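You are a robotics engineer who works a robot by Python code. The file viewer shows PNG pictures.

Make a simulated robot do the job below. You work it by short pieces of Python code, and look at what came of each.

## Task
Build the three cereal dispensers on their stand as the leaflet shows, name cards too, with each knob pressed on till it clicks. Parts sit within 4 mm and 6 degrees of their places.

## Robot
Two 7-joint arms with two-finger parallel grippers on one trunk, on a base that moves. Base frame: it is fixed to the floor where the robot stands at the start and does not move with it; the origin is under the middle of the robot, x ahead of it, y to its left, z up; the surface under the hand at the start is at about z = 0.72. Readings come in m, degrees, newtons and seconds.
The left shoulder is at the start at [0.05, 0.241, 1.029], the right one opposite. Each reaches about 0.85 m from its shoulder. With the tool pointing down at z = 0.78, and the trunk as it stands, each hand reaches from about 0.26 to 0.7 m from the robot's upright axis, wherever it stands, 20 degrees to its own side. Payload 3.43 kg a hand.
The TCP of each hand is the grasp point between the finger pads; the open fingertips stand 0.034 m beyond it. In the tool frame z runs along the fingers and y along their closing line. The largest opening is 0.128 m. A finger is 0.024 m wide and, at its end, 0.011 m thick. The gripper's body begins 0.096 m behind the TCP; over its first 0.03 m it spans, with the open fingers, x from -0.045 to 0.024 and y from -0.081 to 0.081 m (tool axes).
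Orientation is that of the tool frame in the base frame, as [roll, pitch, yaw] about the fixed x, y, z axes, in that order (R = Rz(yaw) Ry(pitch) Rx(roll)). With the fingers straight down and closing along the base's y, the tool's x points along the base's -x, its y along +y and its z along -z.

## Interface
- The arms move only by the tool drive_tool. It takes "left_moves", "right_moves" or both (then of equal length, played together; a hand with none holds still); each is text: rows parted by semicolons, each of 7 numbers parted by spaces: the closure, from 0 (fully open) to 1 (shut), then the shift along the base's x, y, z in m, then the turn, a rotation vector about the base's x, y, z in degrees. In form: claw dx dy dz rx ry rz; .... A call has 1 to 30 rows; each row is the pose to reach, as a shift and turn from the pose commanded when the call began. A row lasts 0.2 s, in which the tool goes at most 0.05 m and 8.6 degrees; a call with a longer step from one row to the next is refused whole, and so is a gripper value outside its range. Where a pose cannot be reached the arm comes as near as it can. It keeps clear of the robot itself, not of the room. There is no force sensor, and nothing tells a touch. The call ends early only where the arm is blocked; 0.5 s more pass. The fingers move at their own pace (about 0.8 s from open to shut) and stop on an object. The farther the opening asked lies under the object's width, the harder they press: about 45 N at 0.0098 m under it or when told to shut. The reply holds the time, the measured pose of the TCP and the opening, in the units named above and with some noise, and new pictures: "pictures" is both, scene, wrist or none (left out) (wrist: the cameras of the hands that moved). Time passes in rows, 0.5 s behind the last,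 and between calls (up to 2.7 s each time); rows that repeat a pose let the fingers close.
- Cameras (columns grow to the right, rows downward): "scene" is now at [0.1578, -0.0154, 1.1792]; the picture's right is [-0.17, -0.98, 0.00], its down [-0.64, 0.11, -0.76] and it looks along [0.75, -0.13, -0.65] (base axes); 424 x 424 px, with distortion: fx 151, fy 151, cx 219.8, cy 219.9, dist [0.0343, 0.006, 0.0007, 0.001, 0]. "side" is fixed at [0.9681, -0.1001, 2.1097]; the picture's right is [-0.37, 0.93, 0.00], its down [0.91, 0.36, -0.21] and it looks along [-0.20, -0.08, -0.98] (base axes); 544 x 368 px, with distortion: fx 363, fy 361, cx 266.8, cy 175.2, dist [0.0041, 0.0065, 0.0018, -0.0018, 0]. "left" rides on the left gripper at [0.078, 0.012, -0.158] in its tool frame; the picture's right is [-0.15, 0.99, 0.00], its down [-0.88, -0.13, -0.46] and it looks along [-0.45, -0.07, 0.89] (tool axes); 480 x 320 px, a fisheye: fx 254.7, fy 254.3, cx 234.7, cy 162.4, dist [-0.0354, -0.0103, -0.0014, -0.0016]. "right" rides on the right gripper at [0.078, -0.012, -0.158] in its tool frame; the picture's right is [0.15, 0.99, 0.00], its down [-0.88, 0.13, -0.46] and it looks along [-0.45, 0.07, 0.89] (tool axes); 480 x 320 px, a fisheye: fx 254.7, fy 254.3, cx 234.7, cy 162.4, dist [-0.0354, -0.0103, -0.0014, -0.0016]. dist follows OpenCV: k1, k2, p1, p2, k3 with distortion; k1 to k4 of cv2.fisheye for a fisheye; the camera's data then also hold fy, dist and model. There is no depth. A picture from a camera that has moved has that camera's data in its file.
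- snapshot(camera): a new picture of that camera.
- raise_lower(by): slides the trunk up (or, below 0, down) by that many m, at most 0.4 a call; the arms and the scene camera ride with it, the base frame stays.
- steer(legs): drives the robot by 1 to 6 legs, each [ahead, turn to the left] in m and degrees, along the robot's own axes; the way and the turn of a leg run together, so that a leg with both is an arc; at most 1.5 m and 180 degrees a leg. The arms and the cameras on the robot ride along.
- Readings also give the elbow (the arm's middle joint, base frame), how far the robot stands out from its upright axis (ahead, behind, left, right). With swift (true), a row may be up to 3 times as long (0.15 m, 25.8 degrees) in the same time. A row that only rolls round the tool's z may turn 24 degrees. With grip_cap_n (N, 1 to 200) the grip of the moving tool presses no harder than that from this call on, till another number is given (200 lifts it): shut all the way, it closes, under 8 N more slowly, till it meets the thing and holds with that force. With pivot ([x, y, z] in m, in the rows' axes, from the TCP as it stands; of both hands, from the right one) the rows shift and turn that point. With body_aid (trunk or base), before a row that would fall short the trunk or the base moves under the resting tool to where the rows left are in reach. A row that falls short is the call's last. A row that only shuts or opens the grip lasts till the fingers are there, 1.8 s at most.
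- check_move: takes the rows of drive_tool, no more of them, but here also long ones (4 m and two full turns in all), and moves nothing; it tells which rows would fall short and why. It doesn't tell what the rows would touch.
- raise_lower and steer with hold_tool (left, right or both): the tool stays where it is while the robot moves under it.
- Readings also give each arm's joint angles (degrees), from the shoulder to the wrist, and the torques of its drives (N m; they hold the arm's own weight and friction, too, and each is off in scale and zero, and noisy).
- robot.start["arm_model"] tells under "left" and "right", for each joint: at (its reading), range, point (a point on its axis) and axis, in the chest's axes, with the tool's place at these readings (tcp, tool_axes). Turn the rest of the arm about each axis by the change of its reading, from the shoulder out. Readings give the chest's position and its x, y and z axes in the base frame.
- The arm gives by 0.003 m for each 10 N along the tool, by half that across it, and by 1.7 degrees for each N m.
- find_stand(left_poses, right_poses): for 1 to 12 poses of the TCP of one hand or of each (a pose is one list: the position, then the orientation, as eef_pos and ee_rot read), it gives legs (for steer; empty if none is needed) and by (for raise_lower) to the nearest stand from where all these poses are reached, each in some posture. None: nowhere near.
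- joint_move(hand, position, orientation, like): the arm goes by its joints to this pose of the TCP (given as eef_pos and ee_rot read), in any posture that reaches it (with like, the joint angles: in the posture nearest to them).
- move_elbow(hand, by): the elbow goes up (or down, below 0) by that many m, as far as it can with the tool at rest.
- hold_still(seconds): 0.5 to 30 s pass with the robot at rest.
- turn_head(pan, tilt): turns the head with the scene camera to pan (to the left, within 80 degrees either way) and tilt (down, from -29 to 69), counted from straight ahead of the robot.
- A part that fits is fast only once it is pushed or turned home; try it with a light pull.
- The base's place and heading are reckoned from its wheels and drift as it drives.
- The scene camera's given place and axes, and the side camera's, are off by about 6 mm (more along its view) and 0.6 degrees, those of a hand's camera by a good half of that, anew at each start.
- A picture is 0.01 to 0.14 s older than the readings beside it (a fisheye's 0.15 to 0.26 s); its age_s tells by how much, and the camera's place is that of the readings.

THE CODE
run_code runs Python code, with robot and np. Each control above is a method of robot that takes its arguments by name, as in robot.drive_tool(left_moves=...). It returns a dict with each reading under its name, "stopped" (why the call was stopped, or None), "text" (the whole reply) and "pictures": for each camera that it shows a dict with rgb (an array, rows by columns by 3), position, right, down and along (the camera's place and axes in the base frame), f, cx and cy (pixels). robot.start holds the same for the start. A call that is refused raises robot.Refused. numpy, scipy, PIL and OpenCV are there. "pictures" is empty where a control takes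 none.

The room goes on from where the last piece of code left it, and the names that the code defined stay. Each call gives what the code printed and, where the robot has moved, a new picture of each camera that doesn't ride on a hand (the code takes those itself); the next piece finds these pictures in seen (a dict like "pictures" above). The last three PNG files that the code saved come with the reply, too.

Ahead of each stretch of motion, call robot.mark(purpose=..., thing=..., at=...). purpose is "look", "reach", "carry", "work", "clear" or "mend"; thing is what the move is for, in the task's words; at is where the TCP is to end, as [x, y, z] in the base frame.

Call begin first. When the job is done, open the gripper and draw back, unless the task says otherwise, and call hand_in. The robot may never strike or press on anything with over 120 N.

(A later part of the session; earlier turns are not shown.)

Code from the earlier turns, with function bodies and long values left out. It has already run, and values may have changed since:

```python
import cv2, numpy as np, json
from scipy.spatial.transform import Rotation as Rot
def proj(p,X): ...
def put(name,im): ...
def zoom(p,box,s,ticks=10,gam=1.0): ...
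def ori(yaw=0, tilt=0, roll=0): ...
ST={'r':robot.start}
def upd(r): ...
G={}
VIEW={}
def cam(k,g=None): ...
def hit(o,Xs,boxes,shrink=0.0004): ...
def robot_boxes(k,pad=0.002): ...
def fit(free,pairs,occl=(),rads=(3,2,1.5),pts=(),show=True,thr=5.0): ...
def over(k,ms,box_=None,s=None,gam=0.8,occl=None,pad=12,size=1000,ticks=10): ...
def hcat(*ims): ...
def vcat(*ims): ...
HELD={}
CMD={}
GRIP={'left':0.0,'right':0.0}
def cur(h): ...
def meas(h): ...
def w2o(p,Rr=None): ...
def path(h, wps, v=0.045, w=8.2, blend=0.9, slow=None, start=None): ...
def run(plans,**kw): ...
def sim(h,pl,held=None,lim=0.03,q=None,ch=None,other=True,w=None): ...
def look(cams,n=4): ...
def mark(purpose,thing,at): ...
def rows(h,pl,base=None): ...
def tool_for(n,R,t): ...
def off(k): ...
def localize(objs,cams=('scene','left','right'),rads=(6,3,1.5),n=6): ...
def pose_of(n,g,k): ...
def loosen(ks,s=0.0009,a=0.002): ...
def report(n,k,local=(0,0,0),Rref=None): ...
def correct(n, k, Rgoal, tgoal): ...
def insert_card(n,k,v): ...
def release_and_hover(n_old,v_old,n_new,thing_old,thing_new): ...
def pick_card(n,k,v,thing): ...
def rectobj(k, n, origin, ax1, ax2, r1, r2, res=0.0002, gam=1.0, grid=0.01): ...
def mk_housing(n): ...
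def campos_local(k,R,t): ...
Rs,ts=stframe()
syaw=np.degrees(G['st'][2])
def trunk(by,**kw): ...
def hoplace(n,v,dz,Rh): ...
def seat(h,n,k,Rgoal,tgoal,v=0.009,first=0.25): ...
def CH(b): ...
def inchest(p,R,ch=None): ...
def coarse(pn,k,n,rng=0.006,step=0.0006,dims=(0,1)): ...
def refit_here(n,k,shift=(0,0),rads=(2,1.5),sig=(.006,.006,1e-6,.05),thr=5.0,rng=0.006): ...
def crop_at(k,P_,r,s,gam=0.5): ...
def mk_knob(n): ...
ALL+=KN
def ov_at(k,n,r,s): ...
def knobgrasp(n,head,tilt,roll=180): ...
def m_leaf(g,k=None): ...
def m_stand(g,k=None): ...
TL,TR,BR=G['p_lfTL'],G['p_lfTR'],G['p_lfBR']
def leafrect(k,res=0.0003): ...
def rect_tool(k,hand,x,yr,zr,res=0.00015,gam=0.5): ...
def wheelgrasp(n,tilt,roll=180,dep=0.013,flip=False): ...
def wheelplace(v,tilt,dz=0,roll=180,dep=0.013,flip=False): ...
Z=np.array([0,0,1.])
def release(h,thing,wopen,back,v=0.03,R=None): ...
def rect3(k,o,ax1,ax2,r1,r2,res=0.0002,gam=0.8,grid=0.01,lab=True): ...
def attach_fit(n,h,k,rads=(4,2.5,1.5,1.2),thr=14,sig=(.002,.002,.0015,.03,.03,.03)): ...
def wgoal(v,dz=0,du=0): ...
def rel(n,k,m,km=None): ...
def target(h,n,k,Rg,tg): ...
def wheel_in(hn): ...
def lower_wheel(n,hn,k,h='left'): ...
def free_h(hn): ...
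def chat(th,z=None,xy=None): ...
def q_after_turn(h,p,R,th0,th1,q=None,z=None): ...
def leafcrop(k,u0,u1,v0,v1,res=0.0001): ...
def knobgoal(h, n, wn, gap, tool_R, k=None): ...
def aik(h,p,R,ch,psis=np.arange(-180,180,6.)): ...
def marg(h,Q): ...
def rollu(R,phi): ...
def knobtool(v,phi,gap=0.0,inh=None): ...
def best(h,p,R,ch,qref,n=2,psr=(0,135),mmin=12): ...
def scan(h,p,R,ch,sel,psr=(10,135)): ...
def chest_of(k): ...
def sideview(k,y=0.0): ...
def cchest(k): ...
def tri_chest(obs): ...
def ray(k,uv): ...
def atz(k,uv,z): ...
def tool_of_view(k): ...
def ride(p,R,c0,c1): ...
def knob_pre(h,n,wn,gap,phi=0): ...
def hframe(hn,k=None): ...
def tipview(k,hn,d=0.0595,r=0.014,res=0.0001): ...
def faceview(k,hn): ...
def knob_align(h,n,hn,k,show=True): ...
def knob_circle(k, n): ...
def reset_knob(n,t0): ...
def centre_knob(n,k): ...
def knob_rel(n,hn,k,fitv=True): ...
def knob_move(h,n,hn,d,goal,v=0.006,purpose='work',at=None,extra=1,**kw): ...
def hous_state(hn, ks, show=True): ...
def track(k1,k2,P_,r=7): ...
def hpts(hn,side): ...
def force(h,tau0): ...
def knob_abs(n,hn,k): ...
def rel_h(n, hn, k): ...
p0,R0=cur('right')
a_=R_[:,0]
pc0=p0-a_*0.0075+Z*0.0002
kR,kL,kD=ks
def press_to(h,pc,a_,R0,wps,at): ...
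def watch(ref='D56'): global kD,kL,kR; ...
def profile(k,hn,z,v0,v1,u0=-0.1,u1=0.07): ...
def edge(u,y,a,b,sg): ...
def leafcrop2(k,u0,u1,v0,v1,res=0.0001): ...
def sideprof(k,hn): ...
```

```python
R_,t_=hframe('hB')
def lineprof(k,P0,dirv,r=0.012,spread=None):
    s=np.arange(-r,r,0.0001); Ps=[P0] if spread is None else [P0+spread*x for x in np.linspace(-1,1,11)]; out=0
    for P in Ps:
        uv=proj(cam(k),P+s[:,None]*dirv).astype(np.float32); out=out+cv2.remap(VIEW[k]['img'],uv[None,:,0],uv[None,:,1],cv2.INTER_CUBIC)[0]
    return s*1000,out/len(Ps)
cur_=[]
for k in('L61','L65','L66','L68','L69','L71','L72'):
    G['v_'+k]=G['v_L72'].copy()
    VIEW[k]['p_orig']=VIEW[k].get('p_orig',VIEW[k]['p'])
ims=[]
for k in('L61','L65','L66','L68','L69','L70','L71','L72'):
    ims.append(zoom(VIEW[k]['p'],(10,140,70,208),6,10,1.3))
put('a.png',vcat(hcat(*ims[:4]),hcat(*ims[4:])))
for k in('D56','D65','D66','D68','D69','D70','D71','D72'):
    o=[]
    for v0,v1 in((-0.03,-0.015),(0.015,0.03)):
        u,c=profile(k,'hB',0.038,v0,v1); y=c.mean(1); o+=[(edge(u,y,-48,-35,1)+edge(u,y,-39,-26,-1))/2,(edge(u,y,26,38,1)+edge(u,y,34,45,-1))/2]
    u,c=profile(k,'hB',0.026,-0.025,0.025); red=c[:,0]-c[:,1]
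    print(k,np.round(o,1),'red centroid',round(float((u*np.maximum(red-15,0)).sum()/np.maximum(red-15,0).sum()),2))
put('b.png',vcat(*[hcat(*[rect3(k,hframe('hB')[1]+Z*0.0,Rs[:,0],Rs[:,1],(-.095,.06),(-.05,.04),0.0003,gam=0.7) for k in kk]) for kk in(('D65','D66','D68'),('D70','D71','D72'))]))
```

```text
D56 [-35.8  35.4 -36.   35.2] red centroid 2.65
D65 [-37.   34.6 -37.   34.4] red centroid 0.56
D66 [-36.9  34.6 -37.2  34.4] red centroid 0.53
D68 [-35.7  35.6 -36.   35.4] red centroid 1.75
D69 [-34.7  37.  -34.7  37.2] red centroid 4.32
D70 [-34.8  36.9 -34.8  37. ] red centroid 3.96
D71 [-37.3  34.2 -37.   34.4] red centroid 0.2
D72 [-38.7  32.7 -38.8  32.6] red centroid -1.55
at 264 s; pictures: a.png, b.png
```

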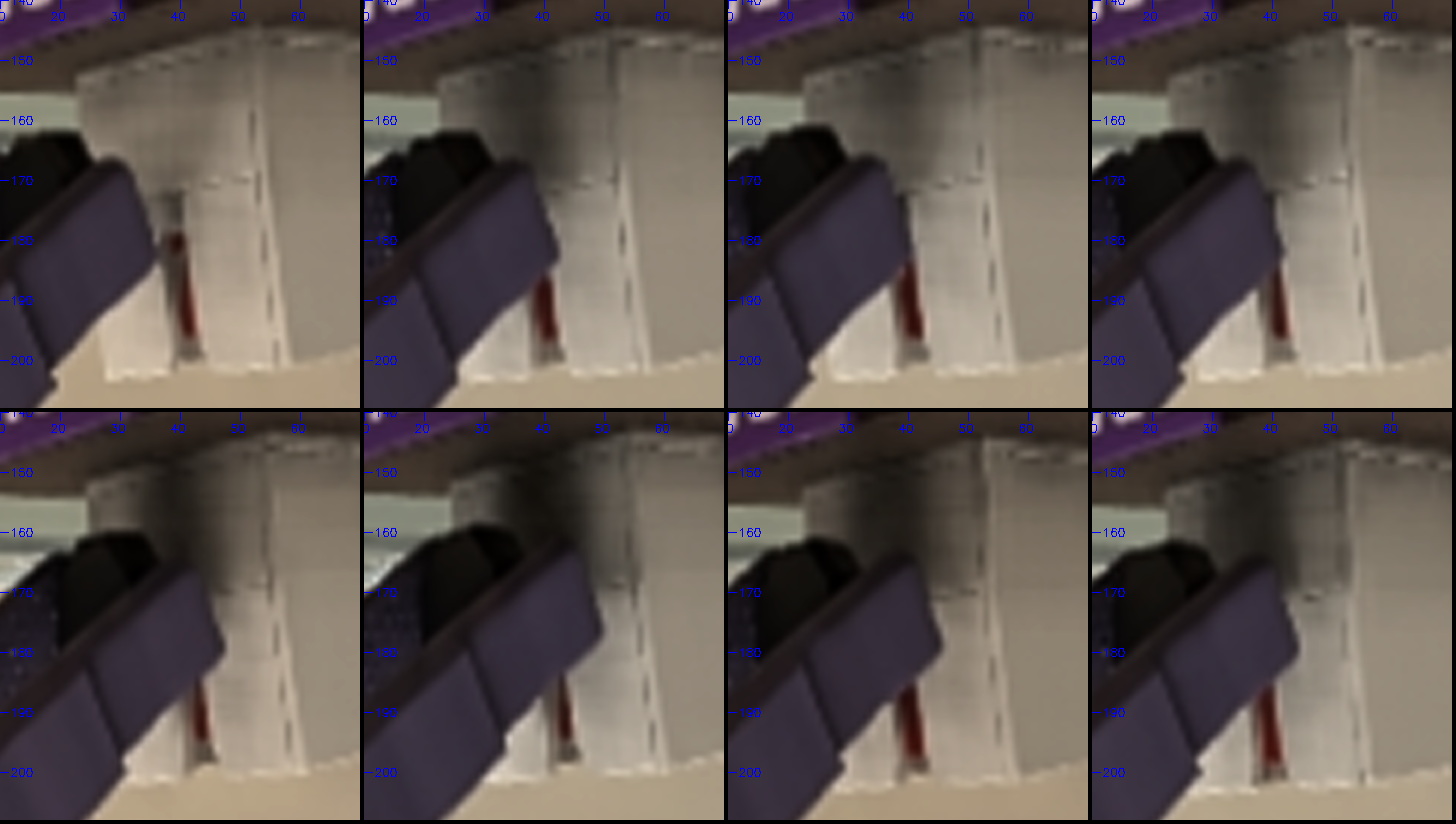

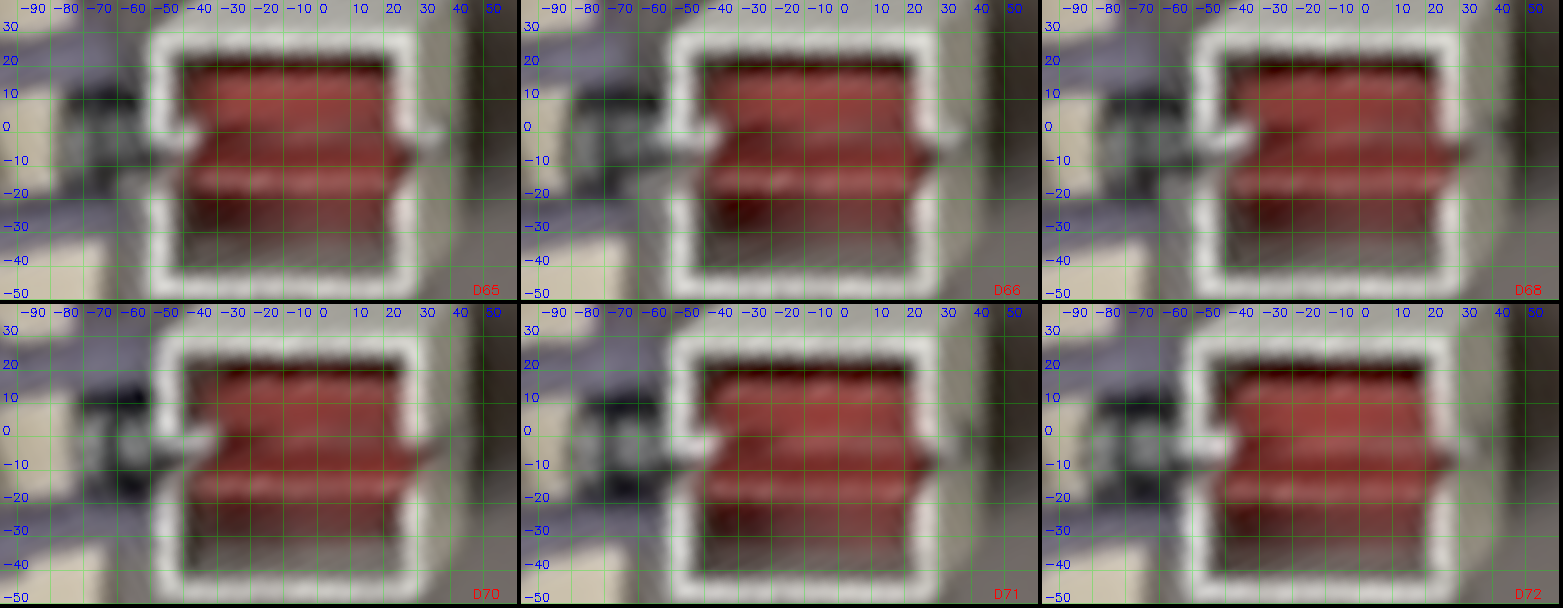

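```python
press_to('right',pc0,a_,R0,[(0.0118,-0.0020,0.003)],pc0+a_*0.0118)
watch('D72'); sideprof(kD,'hB')
def side2(k,hn):
    o=[]
    for v0,v1 in((-0.03,-0.015),(0.015,0.03)):
        u,c=profile(k,hn,0.038,v0,v1); y=c.mean(1); f=u[np.argmax(np.where((u>-50)&(u<-28),y,0))]; b=u[np.argmax(np.where((u>22)&(u<44),y,0))]
        o+=[(edge(u,y,f-8,f,1)+edge(u,y,f,f+8,-1))/2,(edge(u,y,b-8,b,1)+edge(u,y,b,b+8,-1))/2]
    u,c=profile(k,hn,0.026,-0.025,0.025); red=c[:,0]-c[:,1]
    print(k,'walls',np.round(o,1),'housing',round(np.mean(o),2),'red centroid',round(float((u*np.maximum(red-15,0)).sum()/np.maximum(red-15,0).sum()),2))
for k in('D71','D72',kD): side2(k,'hB')
```

```text
None err [ 0.9 -0.1  0.5] [ 0.2  0.1 -0.1] 0.0376 265.0 [0.0149, -0.1171, 0.9851]
['R73', 'L73', 'D73']
bottom, top, card (du,dz): [[0.1, 0.1], [-1.3, 0.3], [0.0, 0.3]] F [-0.4 -0.6  0.9]
kB n 59 r 19.1 off -1.49 -0.15 rms 0.81
knob [-46.6  -0.4  -2.2] by readings [-45.7   0.2  -3.1]
housing moved [-0.8 -0.   0. ] knob rel housing [-45.8  -0.3  -2.2]
[11.42, -1.03, 5.23, -0.64, -0.94, -0.11, 0.03]
D73 housing -1.2 wheel rear 30.4 knob face -74.9 span 105.3
D71 walls [-37.3  34.2 -37.   34.4] housing -1.46 red centroid 0.2
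D72 walls [-38.7  32.7 -38.8  32.6] housing -3.04 red centroid -1.55
D73 walls [-36.9  34.5 -37.1  34.4] housing -1.29 red centroid 0.51
at 265 s; pictures: scene, side, a.png, b.png
```

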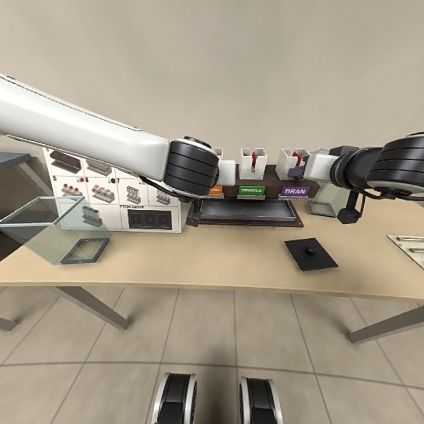

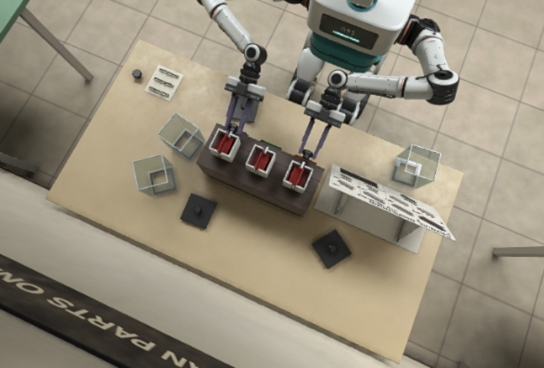

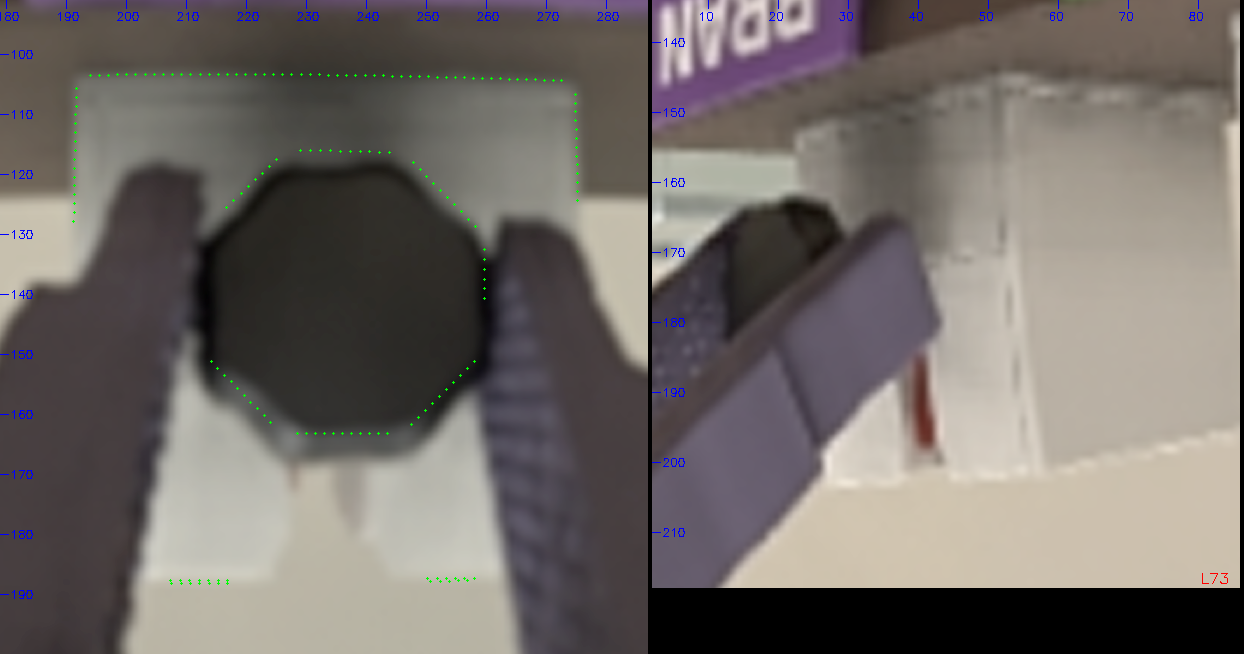

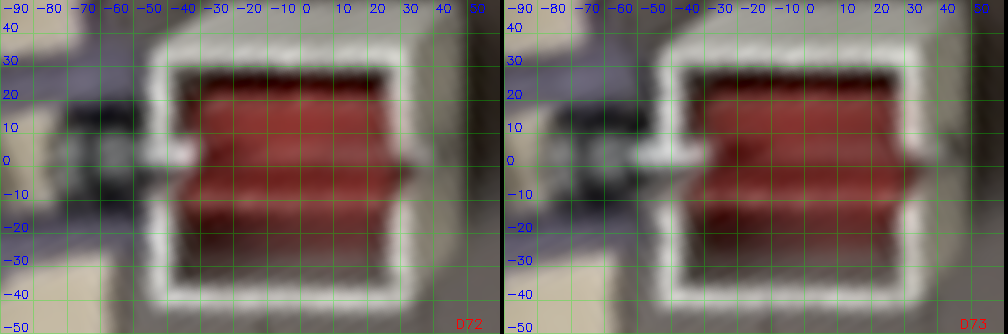

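```python
ax_=(TR-TL)/np.linalg.norm(TR-TL); ay_=(BR-TR)/np.linalg.norm(BR-TR)
cen=TL+ax_*0.309+ay_*0.252; res=[]
for k,v in VIEW.items():
    q=cam(k); P_=np.array([cen+ax_*a+ay_*b for a in(-.06,0,.06) for b in(-.03,.03)])
    if ((P_-q['position'])@q['along']).min()<0.05: continue
    uv=proj(q,P_); H,W=q['rgb'].shape[:2]
    ok=(uv[:,0]>3)&(uv[:,0]<W-3)&(uv[:,1]>3)&(uv[:,1]<H-3)&~hit(q['position'],P_,robot_boxes(k))
    if q['model']=='fisheye': ok&=np.hypot(uv[:,0]-q['cx'],uv[:,1]-q['cy'])<250
    if ok.sum()>=4: res.append((round(float(60/np.linalg.norm(uv[3]-uv[2])),2),k,int(ok.sum())))
res.sort(); print(res[:40])
use=[k for r_,k,n in res if r_<1.25]
seen_=[];sel=[]
for k in use:
    p=cam(k)['position']
    if all(np.linalg.norm(p-s)>0.002 for s in seen_): seen_.append(p); sel.append(k)
print(sel)
ims=[np.clip(255*(np.clip(leafcrop(k,0.228,0.39,0.212,0.293,0.00025),0,255)/170)**0.7,0,255).astype(np.uint8) for k in sel[:12]]
for im,k in zip(ims,sel): cv2.putText(im,k,(3,14),0,0.5,(255,0,0))
put('a.png',vcat(*[hcat(*ims[i:i+2]) for i in range(0,min(len(ims),8),2)]))
```

```text
[(1.55, 'L42', 4), (1.74, 'L18', 6), (1.75, 'L10', 6), (1.75, 'L11', 6), (1.75, 'L12', 6), (1.75, 'L15', 6), (1.75, 'L16', 6), (1.75, 'L17', 6), (1.75, 'L19', 6), (1.75, 'L2', 6), (1.75, 'L22', 6), (1.75, 'L27', 6), (1.75, 'L28', 6), (1.75, 'L5', 6), (1.75, 'L6', 6), (1.75, 'L7', 6), (1.75, 'L8', 6), (1.75, 'L9', 6), (1.76, 'R17', 6), (1.85, 'L47', 5), (1.89, 'R16', 6), (1.96, 'L46', 6), (1.96, 'R20', 6), (2.03, 'R19', 6), (2.36, 'R22', 5), (2.37, 'R28', 6), (2.46, 'L0', 6), (2.6, 'R27', 6), (2.82, 'L29', 6), (2.87, 'R35', 6), (3.34, 'L49', 6), (3.34, 'R15', 6), (3.36, 'R1', 5), (3.56, 'S38', 6), (3.56, 'S39', 6), (3.56, 'S40', 6), (3.56, 'S41', 6), (3.56, 'S44', 6), (3.56, 'S45', 6), (3.56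, 'S48', 6)]
[]
Traceback (most recent call last):
  File "code162", line 19, in <module>
    put('a.png',vcat(*[hcat(*ims[i:i+2]) for i in range(0,min(len(ims),8),2)]))
                ~~~~^^^^^^^^^^^^^^^^^^^^^^^^^^^^^^^^^^^^^^^^^^^^^^^^^^^^^^^^^^
ValueError: max() iterable argument is empty
at 265 s; pictures: none, as the robot has not moved
```

```python
use=[k for r_,k,n in res if r_<2.9 and n==6]
rs=0.00015; B=(0.222,0.396,0.206,0.298)
ref=leafcrop('L5',*B,rs); g0=cv2.GaussianBlur(ref.mean(2),(0,0),4).astype(np.float32)
stack={}
for k in use:
    im=leafcrop(k,*B,rs); g=cv2.GaussianBlur(im.mean(2),(0,0),4).astype(np.float32); M=np.eye(3,dtype=np.float32)
    try:
        M2=np.eye(2,3,dtype=np.float32); cc,M2=cv2.findTransformECC(cv2.GaussianBlur(g0,(0,0),10),cv2.GaussianBlur(g,(0,0),10),M2,cv2.MOTION_AFFINE,(3,100,1e-6)); M[:2]=M2
        cc,M=cv2.findTransformECC(g0,g,M,cv2.MOTION_HOMOGRAPHY,(3,100,1e-7))
    except Exception as e: print(k,'fail'); continue
    if cc>0.985: stack[k]=cv2.warpPerspective(im,M,(ref.shape[1],ref.shape[0]),flags=cv2.INTER_CUBIC+cv2.WARP_INVERSE_MAP)
    print(k,round(cc,3),end='; ')
grp1=[k for k in stack if k in('L2','L5','L6','L7','L8','L9','L10','L11','L12','L15','L16','L17','L18','L19','L22','L27','L28')]; grp2=[k for k in stack if k not in grp1]
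A1=np.mean([stack[k] for k in grp1],0); A2=np.mean([stack[k] for k in grp2],0)
sh=lambda i:np.clip(255*(np.clip(i,0,255)/150)**0.9,0,255).astype(np.uint8)
put('a.png',vcat(sh(A1),sh(A2))); print(grp2)
```

```text
L18 0.996; L10 0.999; L11 0.999; L12 0.999; L15 0.996; L16 0.996; L17 0.996; L19 0.995; L2 0.999; L22 0.995; L27 0.994; L28 0.995; L5 1.0; L6 0.998; L7 0.999; L8 0.999; L9 0.998; R17 0.983; R16 0.982; L46 0.989; R20 0.969; R19 0.969; R28 0.935; L0 0.983; R27 0.932; L29 0.985; R35 0.888; ['L46']
at 265 s; pictures: a.png
```

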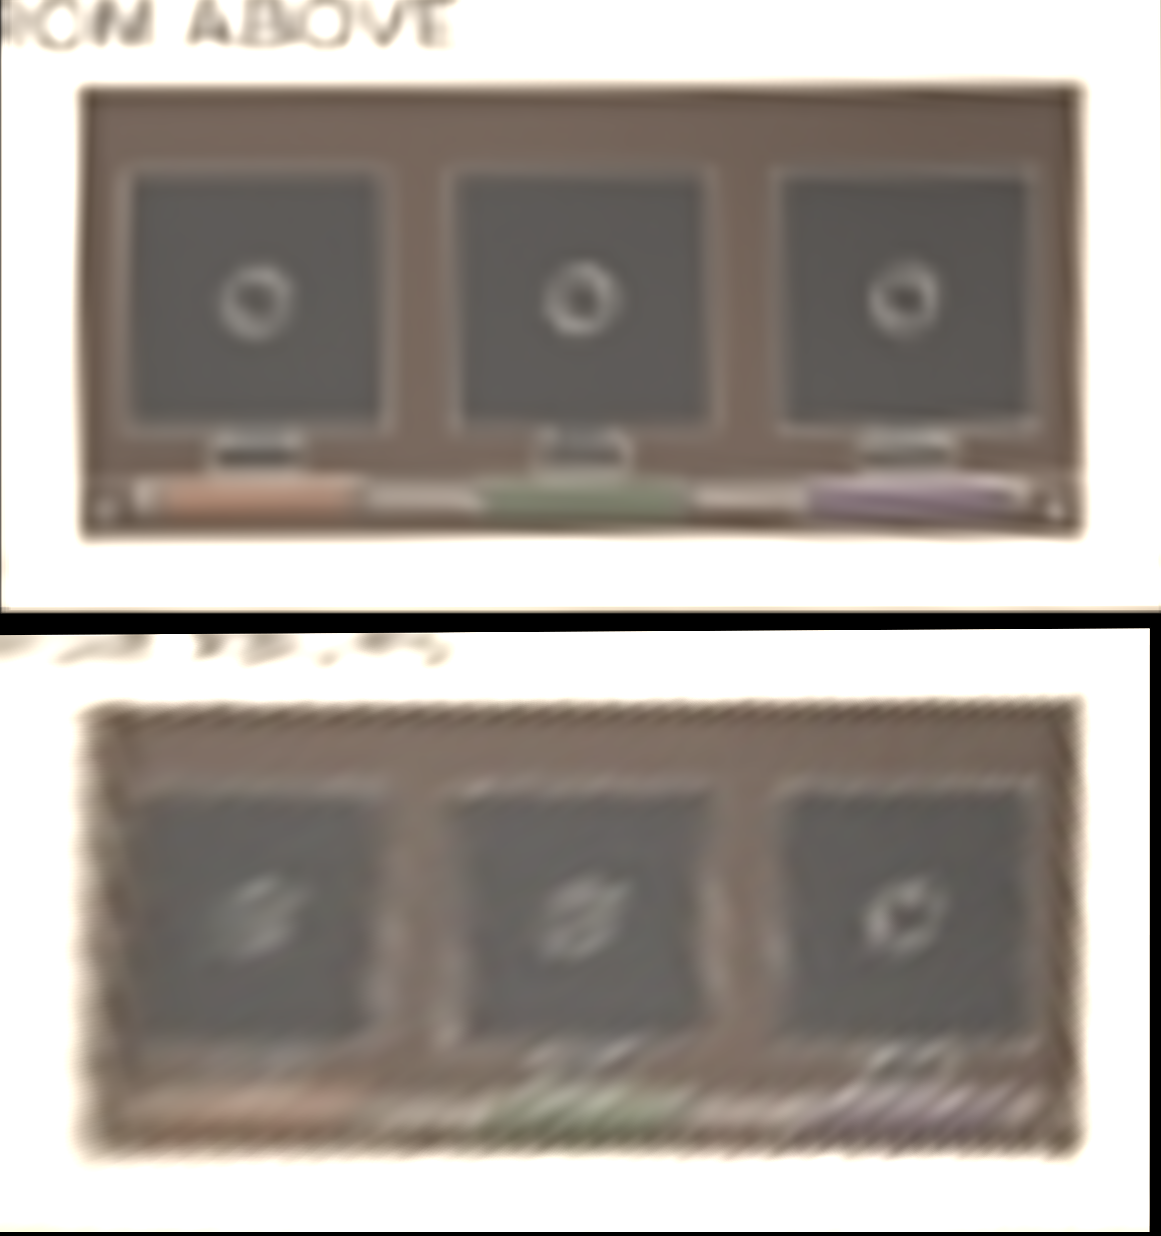

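```python
ks=look(['left'],8); loosen(ks); kL=ks[0]
E=fit(['v_'+kL],[(kL,m) for m in('stand','hA','hC')],occl=ALL,rads=(3,2,1.2),thr=8,show=False)
centre_knob('kC',kL); dL_=knob_rel('kC','hC',kL)
p0,R0=cur('left'); print(p0,meas('left')[0])
for phi in(-27,0,20):
    Rk_,tk_=knobgoal('left','kC','w1',-0.016,rollu(ori(syaw,62.5,0),phi)); p,R=tool_for('kC',Rk_,tk_)
    sim('left',path('left',[(p,R)]),w=0.038,lim=0.03)
```

```text
['L74']
kC n 78 r 19.2 off 0.00 0.03 rms 0.12
kC n 78 r 19.2 off -0.00 -0.01 rms 0.11
kC in hand [-0.0089  0.0001  0.041 ]
kC stem end rel. housing centre (u,v,z) mm [-72.3  -0.8   1.9] axis [1.    0.01  0.002]
[ 0.5809 -0.0984  0.9301] [ 0.5819 -0.099   0.9293]
left n 6 ikerr 0.0000@5 margin 20 j5@5 qend [111, 31, -105, 114, -144, 64, -60] el [0.34, 0.25, 1.08] | finger-stand 10@5, finger-hC 10@5, finger-w1 14@5, finger-cO 20@2
   max step [3, 4, 2, 0, 4, 4, 4] min [111, 18, -112, 113, -144, 64, -74] max [122, 31, -105, 114, -131, 76, -60]
left n 4 ikerr 0.0000@0 margin 32 j5@3 qend [119, 19, -112, 108, -132, 73, -78] el [0.34, 0.19, 1.12] | finger-hC 10@3, finger-w1 15@2, finger-stand 22@3, finger-cO 25@0
   max step [1, 0, 0, 2, 0, 1, 2] min [119, 18, -112, 108, -132, 73, -78] max [122, 19, -112, 113, -131, 76, -74]
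left n 6 ikerr 0.0000@0 margin 31 j3@4 qend [122, 9, -116, 102, -127, 80, -91] el [0.34, 0.14, 1.14] | finger-hC 10@5, finger-stand 13@5, finger-w1 14@5, finger-cO 22@2
   max step [0, 3, 1, 3, 1, 1, 5] min [121, 9, -116, 102, -131, 76, -91] max [122, 18, -112, 113, -127, 80, -74]
at 265 s; pictures: none, as the robot has not moved
```

```python
def knob_pose_cmd(h,n,hn,d,goal,dphi=0):
    # commanded tool pose that takes the stem's end from d to goal (housing axes) and rolls about the axle
    R_,t_=hframe(hn); p0,R0=cur(h); tk=HELD[n][3]; e0=p0+R0@tk; R1=Rot.from_rotvec(R_[:,0]*np.radians(dphi)).as_matrix()@R0
    return e0+R_@(np.array(goal)-d)-R1@tk,R1
p1,R1=knob_pose_cmd('left','kC','hC',dL_,[-0.0615,-0.0005,0.0003],18)
pl=path('left',[(p1,R1,None,0.007)],blend=0.5,w=6); pl.append(pl[-1])
mark('carry','knob',p1+Rs[:,0]*0.016); run({'left':pl},grip_cap_n=200)
ks=look(['left','right','side'],8); loosen(ks[:2]); kL,kR,kD=ks
E=fit(['v_'+kL],[(kL,m) for m in('stand','hA','hC')],occl=ALL,rads=(3,2,1.2),thr=8,show=False)
centre_knob('kC',kL); dL_=knob_rel('kC','hC',kL); tauL=np.array(ST['r']['left_joint torques']); side2(kD,'hC'); kD0=kD; kR0=kR
put('a.png',hcat(over(kL,['kC','hC'],s=6,occl=ALL),crop_at(kR,hframe('hC')[1]-Rs[:,0]*0.03,40,7,0.8),rect3(kD,hframe('hC')[1],Rs[:,0],Rs[:,1],(-.095,.06),(-.05,.05),0.0003,gam=0.7)))
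```

```text
left rows 6 at [ 0.5914 -0.1025  0.927 ] err mm [-0.2 -0.6 -0.8] deg [-0.2  0.2  0.2] w 0.0384 q [124, 9, -116, 106, -126, 81, -86] el [0.34, 0.15, 1.15] t 266.3
["left joints allow a turn about the tool's z of: [100.0, -290.0]"]
['L75', 'R75', 'D75']
kC n 78 r 19.2 off -0.01 -0.05 rms 0.28
kC n 78 r 19.2 off -0.01 0.00 rms 0.27
kC in hand [-0.0089  0.0001  0.041 ]
kC stem end rel. housing centre (u,v,z) mm [-62.2  -1.5   0. ] axis [1.    0.017 0.009]
D75 walls [-36.2  35.2 -36.3  35. ] housing -0.59 red centroid 2.09
at 266 s; pictures: scene, side, a.png
```

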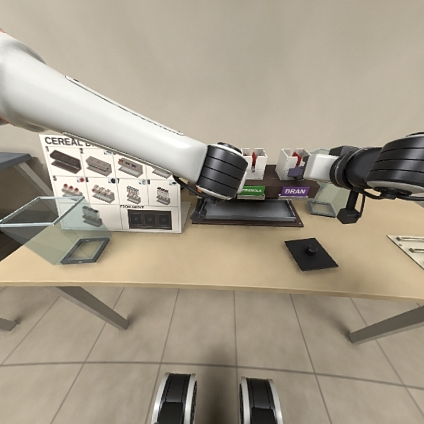

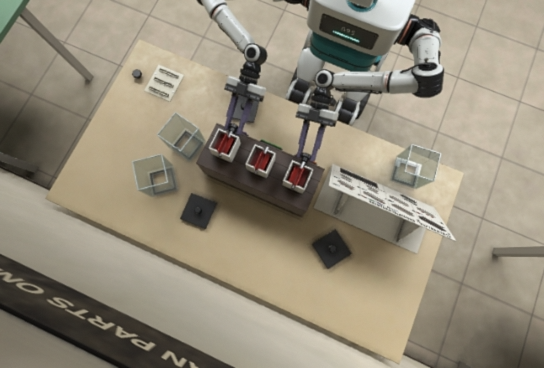

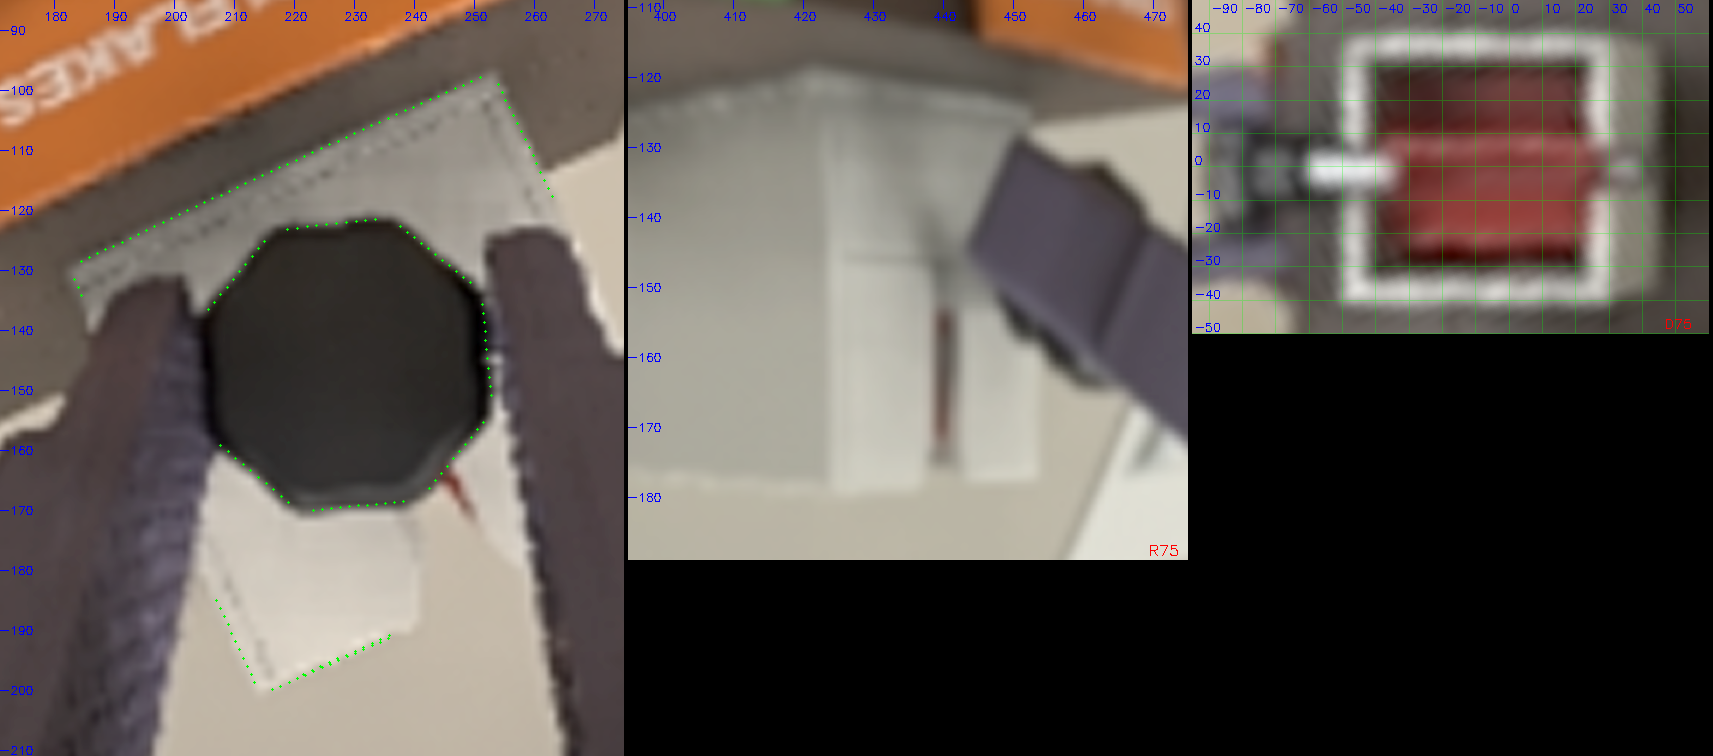

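```python
RhL,thL=hframe('hC'); aL=RhL[:,0]
pcL,RL0=knob_pose_cmd('left','kC','hC',dL_,[-0.060,-0.0006,0.0003])   # stem's end at the axle tip
press_to('left',pcL,aL,RL0,[(0.0,0,0.004),(0.017,0,0.005),(0.027,-0.006,0.004)],pcL+aL*0.018)
def watchL(ref):
    global kR,kL,kD
    ks=look(['left','right','side'],8); loosen(ks[:2]); kL,kR,kD=ks
    print('F',force('left',tauL)); knob_abs('kC','hC',kL); rel_h('kC','hC',kL); side2(kD,'hC')
    put('a.png',hcat(over(kL,['kC','hC'],s=6,occl=ALL),crop_at(kR,hframe('hC')[1]-Rs[:,0]*0.03,40,7,0.8)))
    put('b.png',hcat(*[rect3(k,hframe('hC')[1],Rs[:,0],Rs[:,1],(-.095,.06),(-.05,.05),0.0003,gam=0.7) for k in(ref,kD)]))
watchL(kD0)
```

```text
None err [-10.6   0.5   5.7] [0.1 0.1 0.2] 0.0384 268.4 [0.0116, -0.117, 0.9849]
['L76', 'R76', 'D76']
F [25.6 -1.7 -8.3]
kC n 51 r 19.2 off 0.02 -0.14 rms 0.32
knob [-43.4  -0.8  -0.1] by readings [-42.1   2.   -1.1]
housing moved [1.  0.2 0.3] knob rel housing [-44.3  -1.   -0.1]
D76 walls [-35.8  35.8 -36.3  35.4] housing -0.24 red centroid 2.68
at 268 s; pictures: scene, side, a.png, b.png
```

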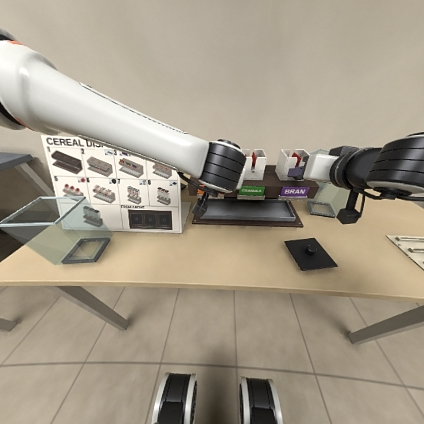

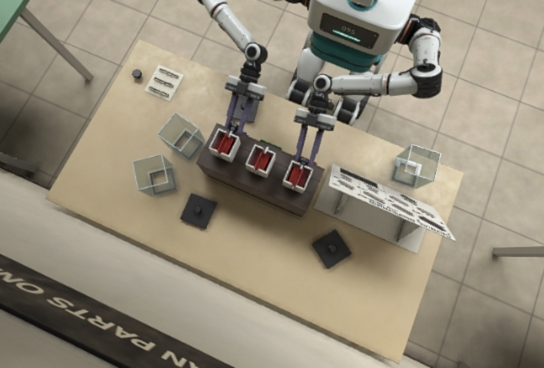

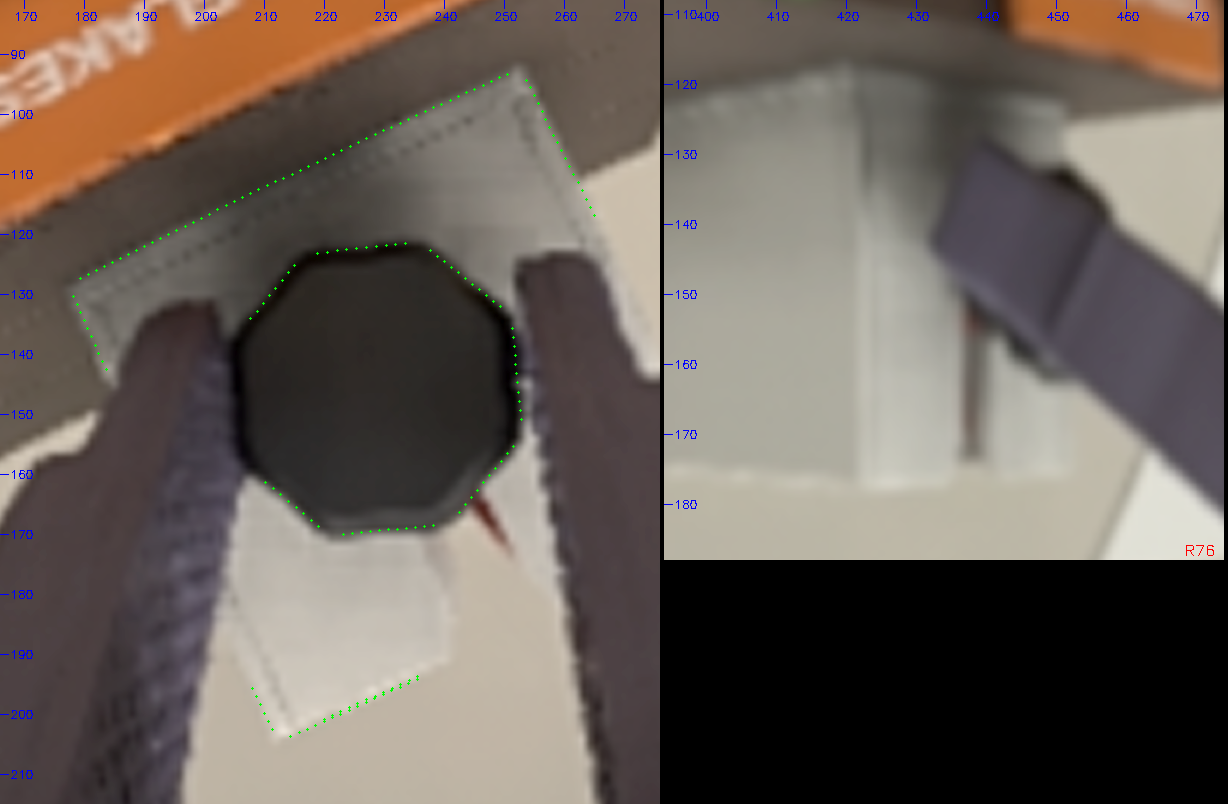

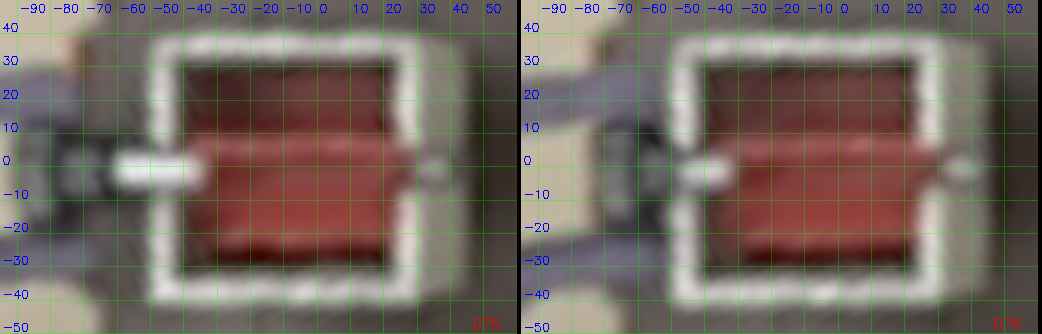

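```python
def twist(h,n,a_,deg,w=5.0):
    p0,R0=cur(h); tk=HELD[n][3]; e0=p0+R0@tk; N=int(np.ceil(abs(deg)/w)); pl=[]
    for i in range(1,N+1):
        R1=Rot.from_rotvec(a_*np.radians(deg*i/N)).as_matrix()@R0; pl.append((e0-R1@tk,R1,GRIP[h]))
    pl.append(pl[-1]); mark('work','knob',pl[-1][0])
    r=upd(robot.drive_tool(**{h+'_moves':rows(h,pl)})); CMD[h]=w2o(*pl[-1][:2])
    print(r['stopped'],'err',(Rs.T@(meas(h)[0]-pl[-1][0])*1000).round(1),np.degrees(Rs.T@Rot.from_matrix(meas(h)[1]@pl[-1][1].T).as_rotvec()).round(1),r[h+'_grip_width'],r['clock'],np.round(r[h+'_joint angles']))
kDp=kD
twist('left','kC',aL,-16)
watchL(kDp)
```

```text
None err [-12.2   0.2   6.3] [ 0.4  0.1 -0. ] 0.0384 269.5 [ 120.   16. -114.  106. -131.   73.  -79.]
['L77', 'R77', 'D77']
F [25.8 -6.7 -8.9]
kC n 51 r 19.3 off 0.15 -0.02 rms 0.07
knob [-44.9   1.4  -2. ] by readings [-43.6   1.6  -0.5]
housing moved [-3.4  0.4 -1. ] knob rel housing [-41.5   0.9  -0.8]
D77 walls [-35.7  35.8 -36.2  35.6] housing -0.14 red centroid 2.83
at 270 s; pictures: scene, side, a.png, b.png
```

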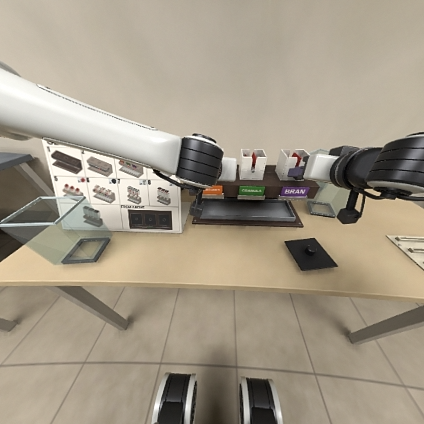

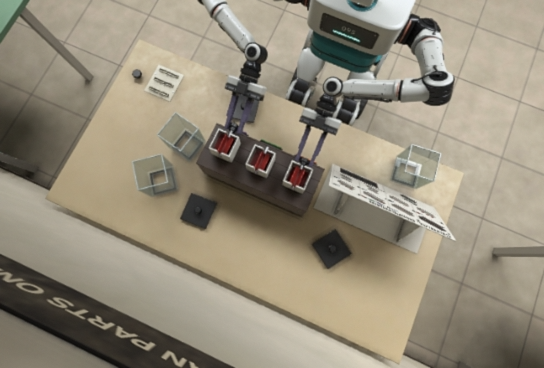

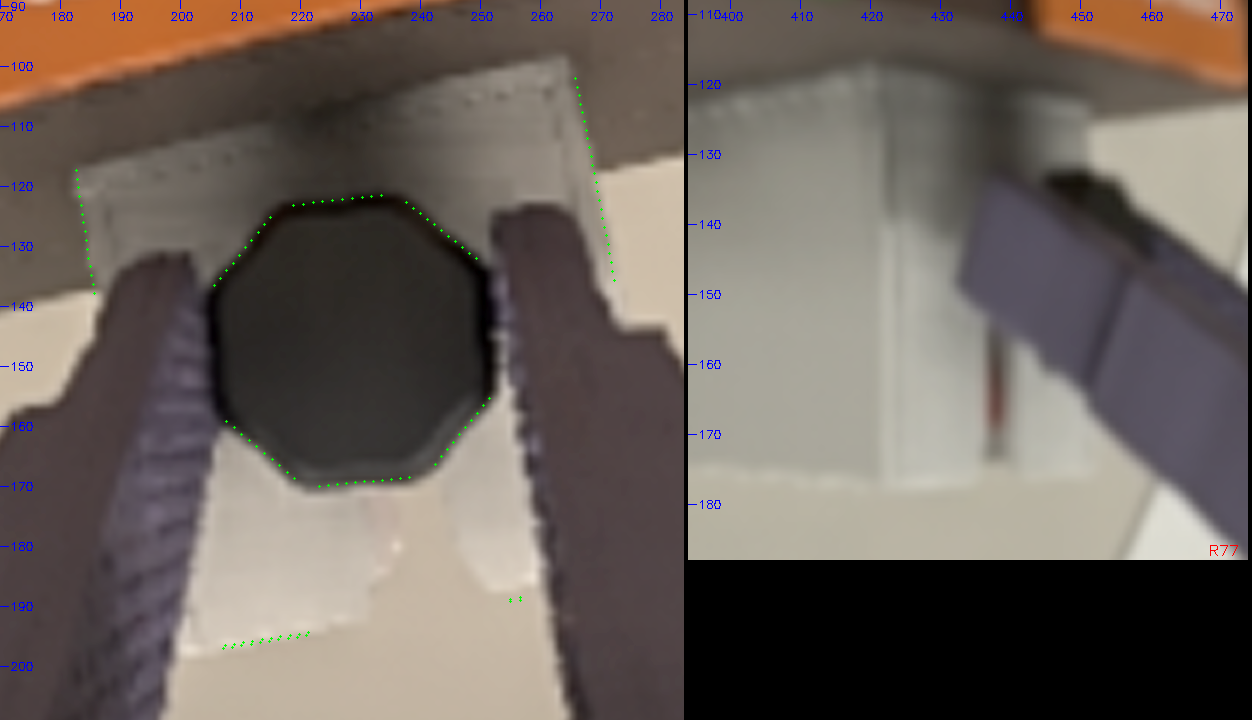

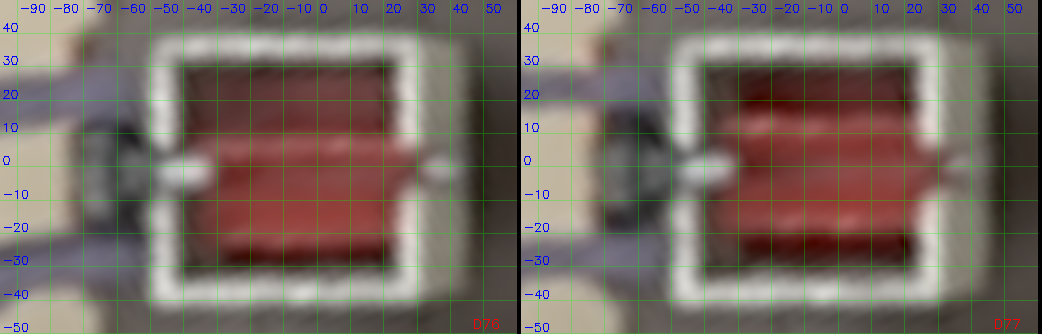

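```python
p0,RL1=cur('left'); pcL1=p0-aL*0.027+Z*0.006
kDp=kD
press_to('left',pcL1,aL,RL1,[(0.017,0,0.005),(0.009,0,0.004)],pcL1+aL*0.009)
watchL(kDp)
```

```text
None err [1.3 0.4 0. ] [-0.2  0.   0.1] 0.0384 271.0 [0.0154, -0.1171, 0.9837]
['L78', 'R78', 'D78']
F [-1.8 -2.5  0.1]
kC n 57 r 19.3 off 0.15 0.02 rms 0.08
knob [-48.7   0.1   0.9] by readings [-48.1   1.9  -0.7]
housing moved [-0.1 -0.1  0.2] knob rel housing [-48.6   0.2   0.9]
D78 walls [-37.2  34.2 -37.8  33.8] housing -1.73 red centroid -0.41
at 271 s; pictures: scene, side, a.png, b.png
```

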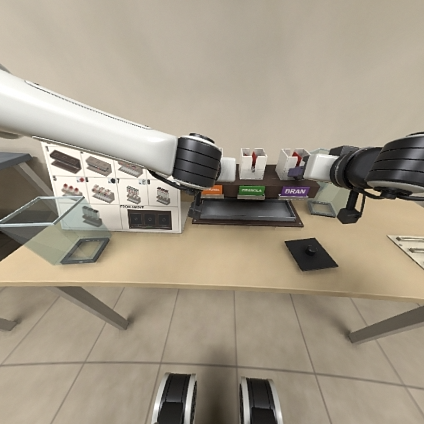

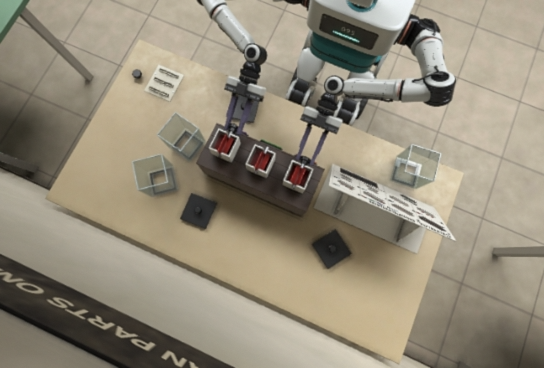

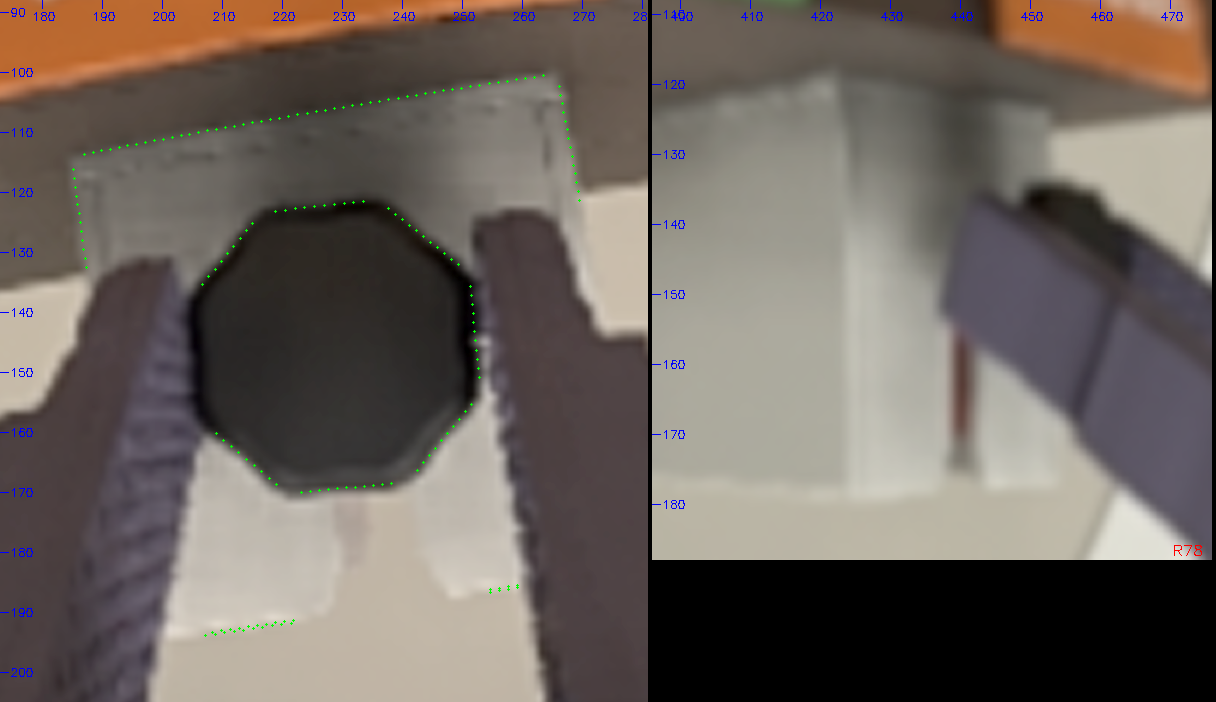

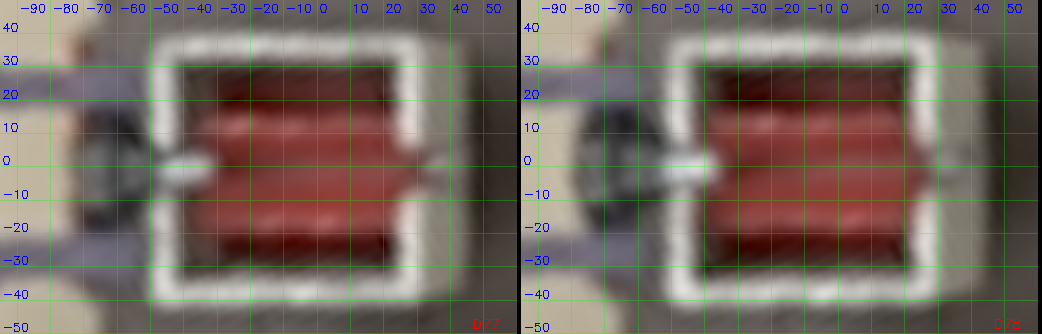

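```python
kDp=kD
twist('left','kC',aL,-14)
watchL(kDp)
```

```text
None err [ 0.7 -0.2 -0.1] [ 0.  -0.1 -0.1] 0.0384 271.9 [ 117.   24. -110.  112. -136.   70.  -68.]
['L79', 'R79', 'D79']
F [-4.4 -4.3 -0. ]
kC n 61 r 19.3 off 0.10 0.06 rms 0.10
knob [-50.4   2.5   3.4] by readings [-48.7   1.1  -0.8]
housing moved [-2.4  0.6  2.2] knob rel housing [-48.    1.8   1.4]
D79 walls [-37.6  34.  -38.   33.6] housing -2.0 red centroid 0.29
at 272 s; pictures: scene, side, a.png, b.png
```

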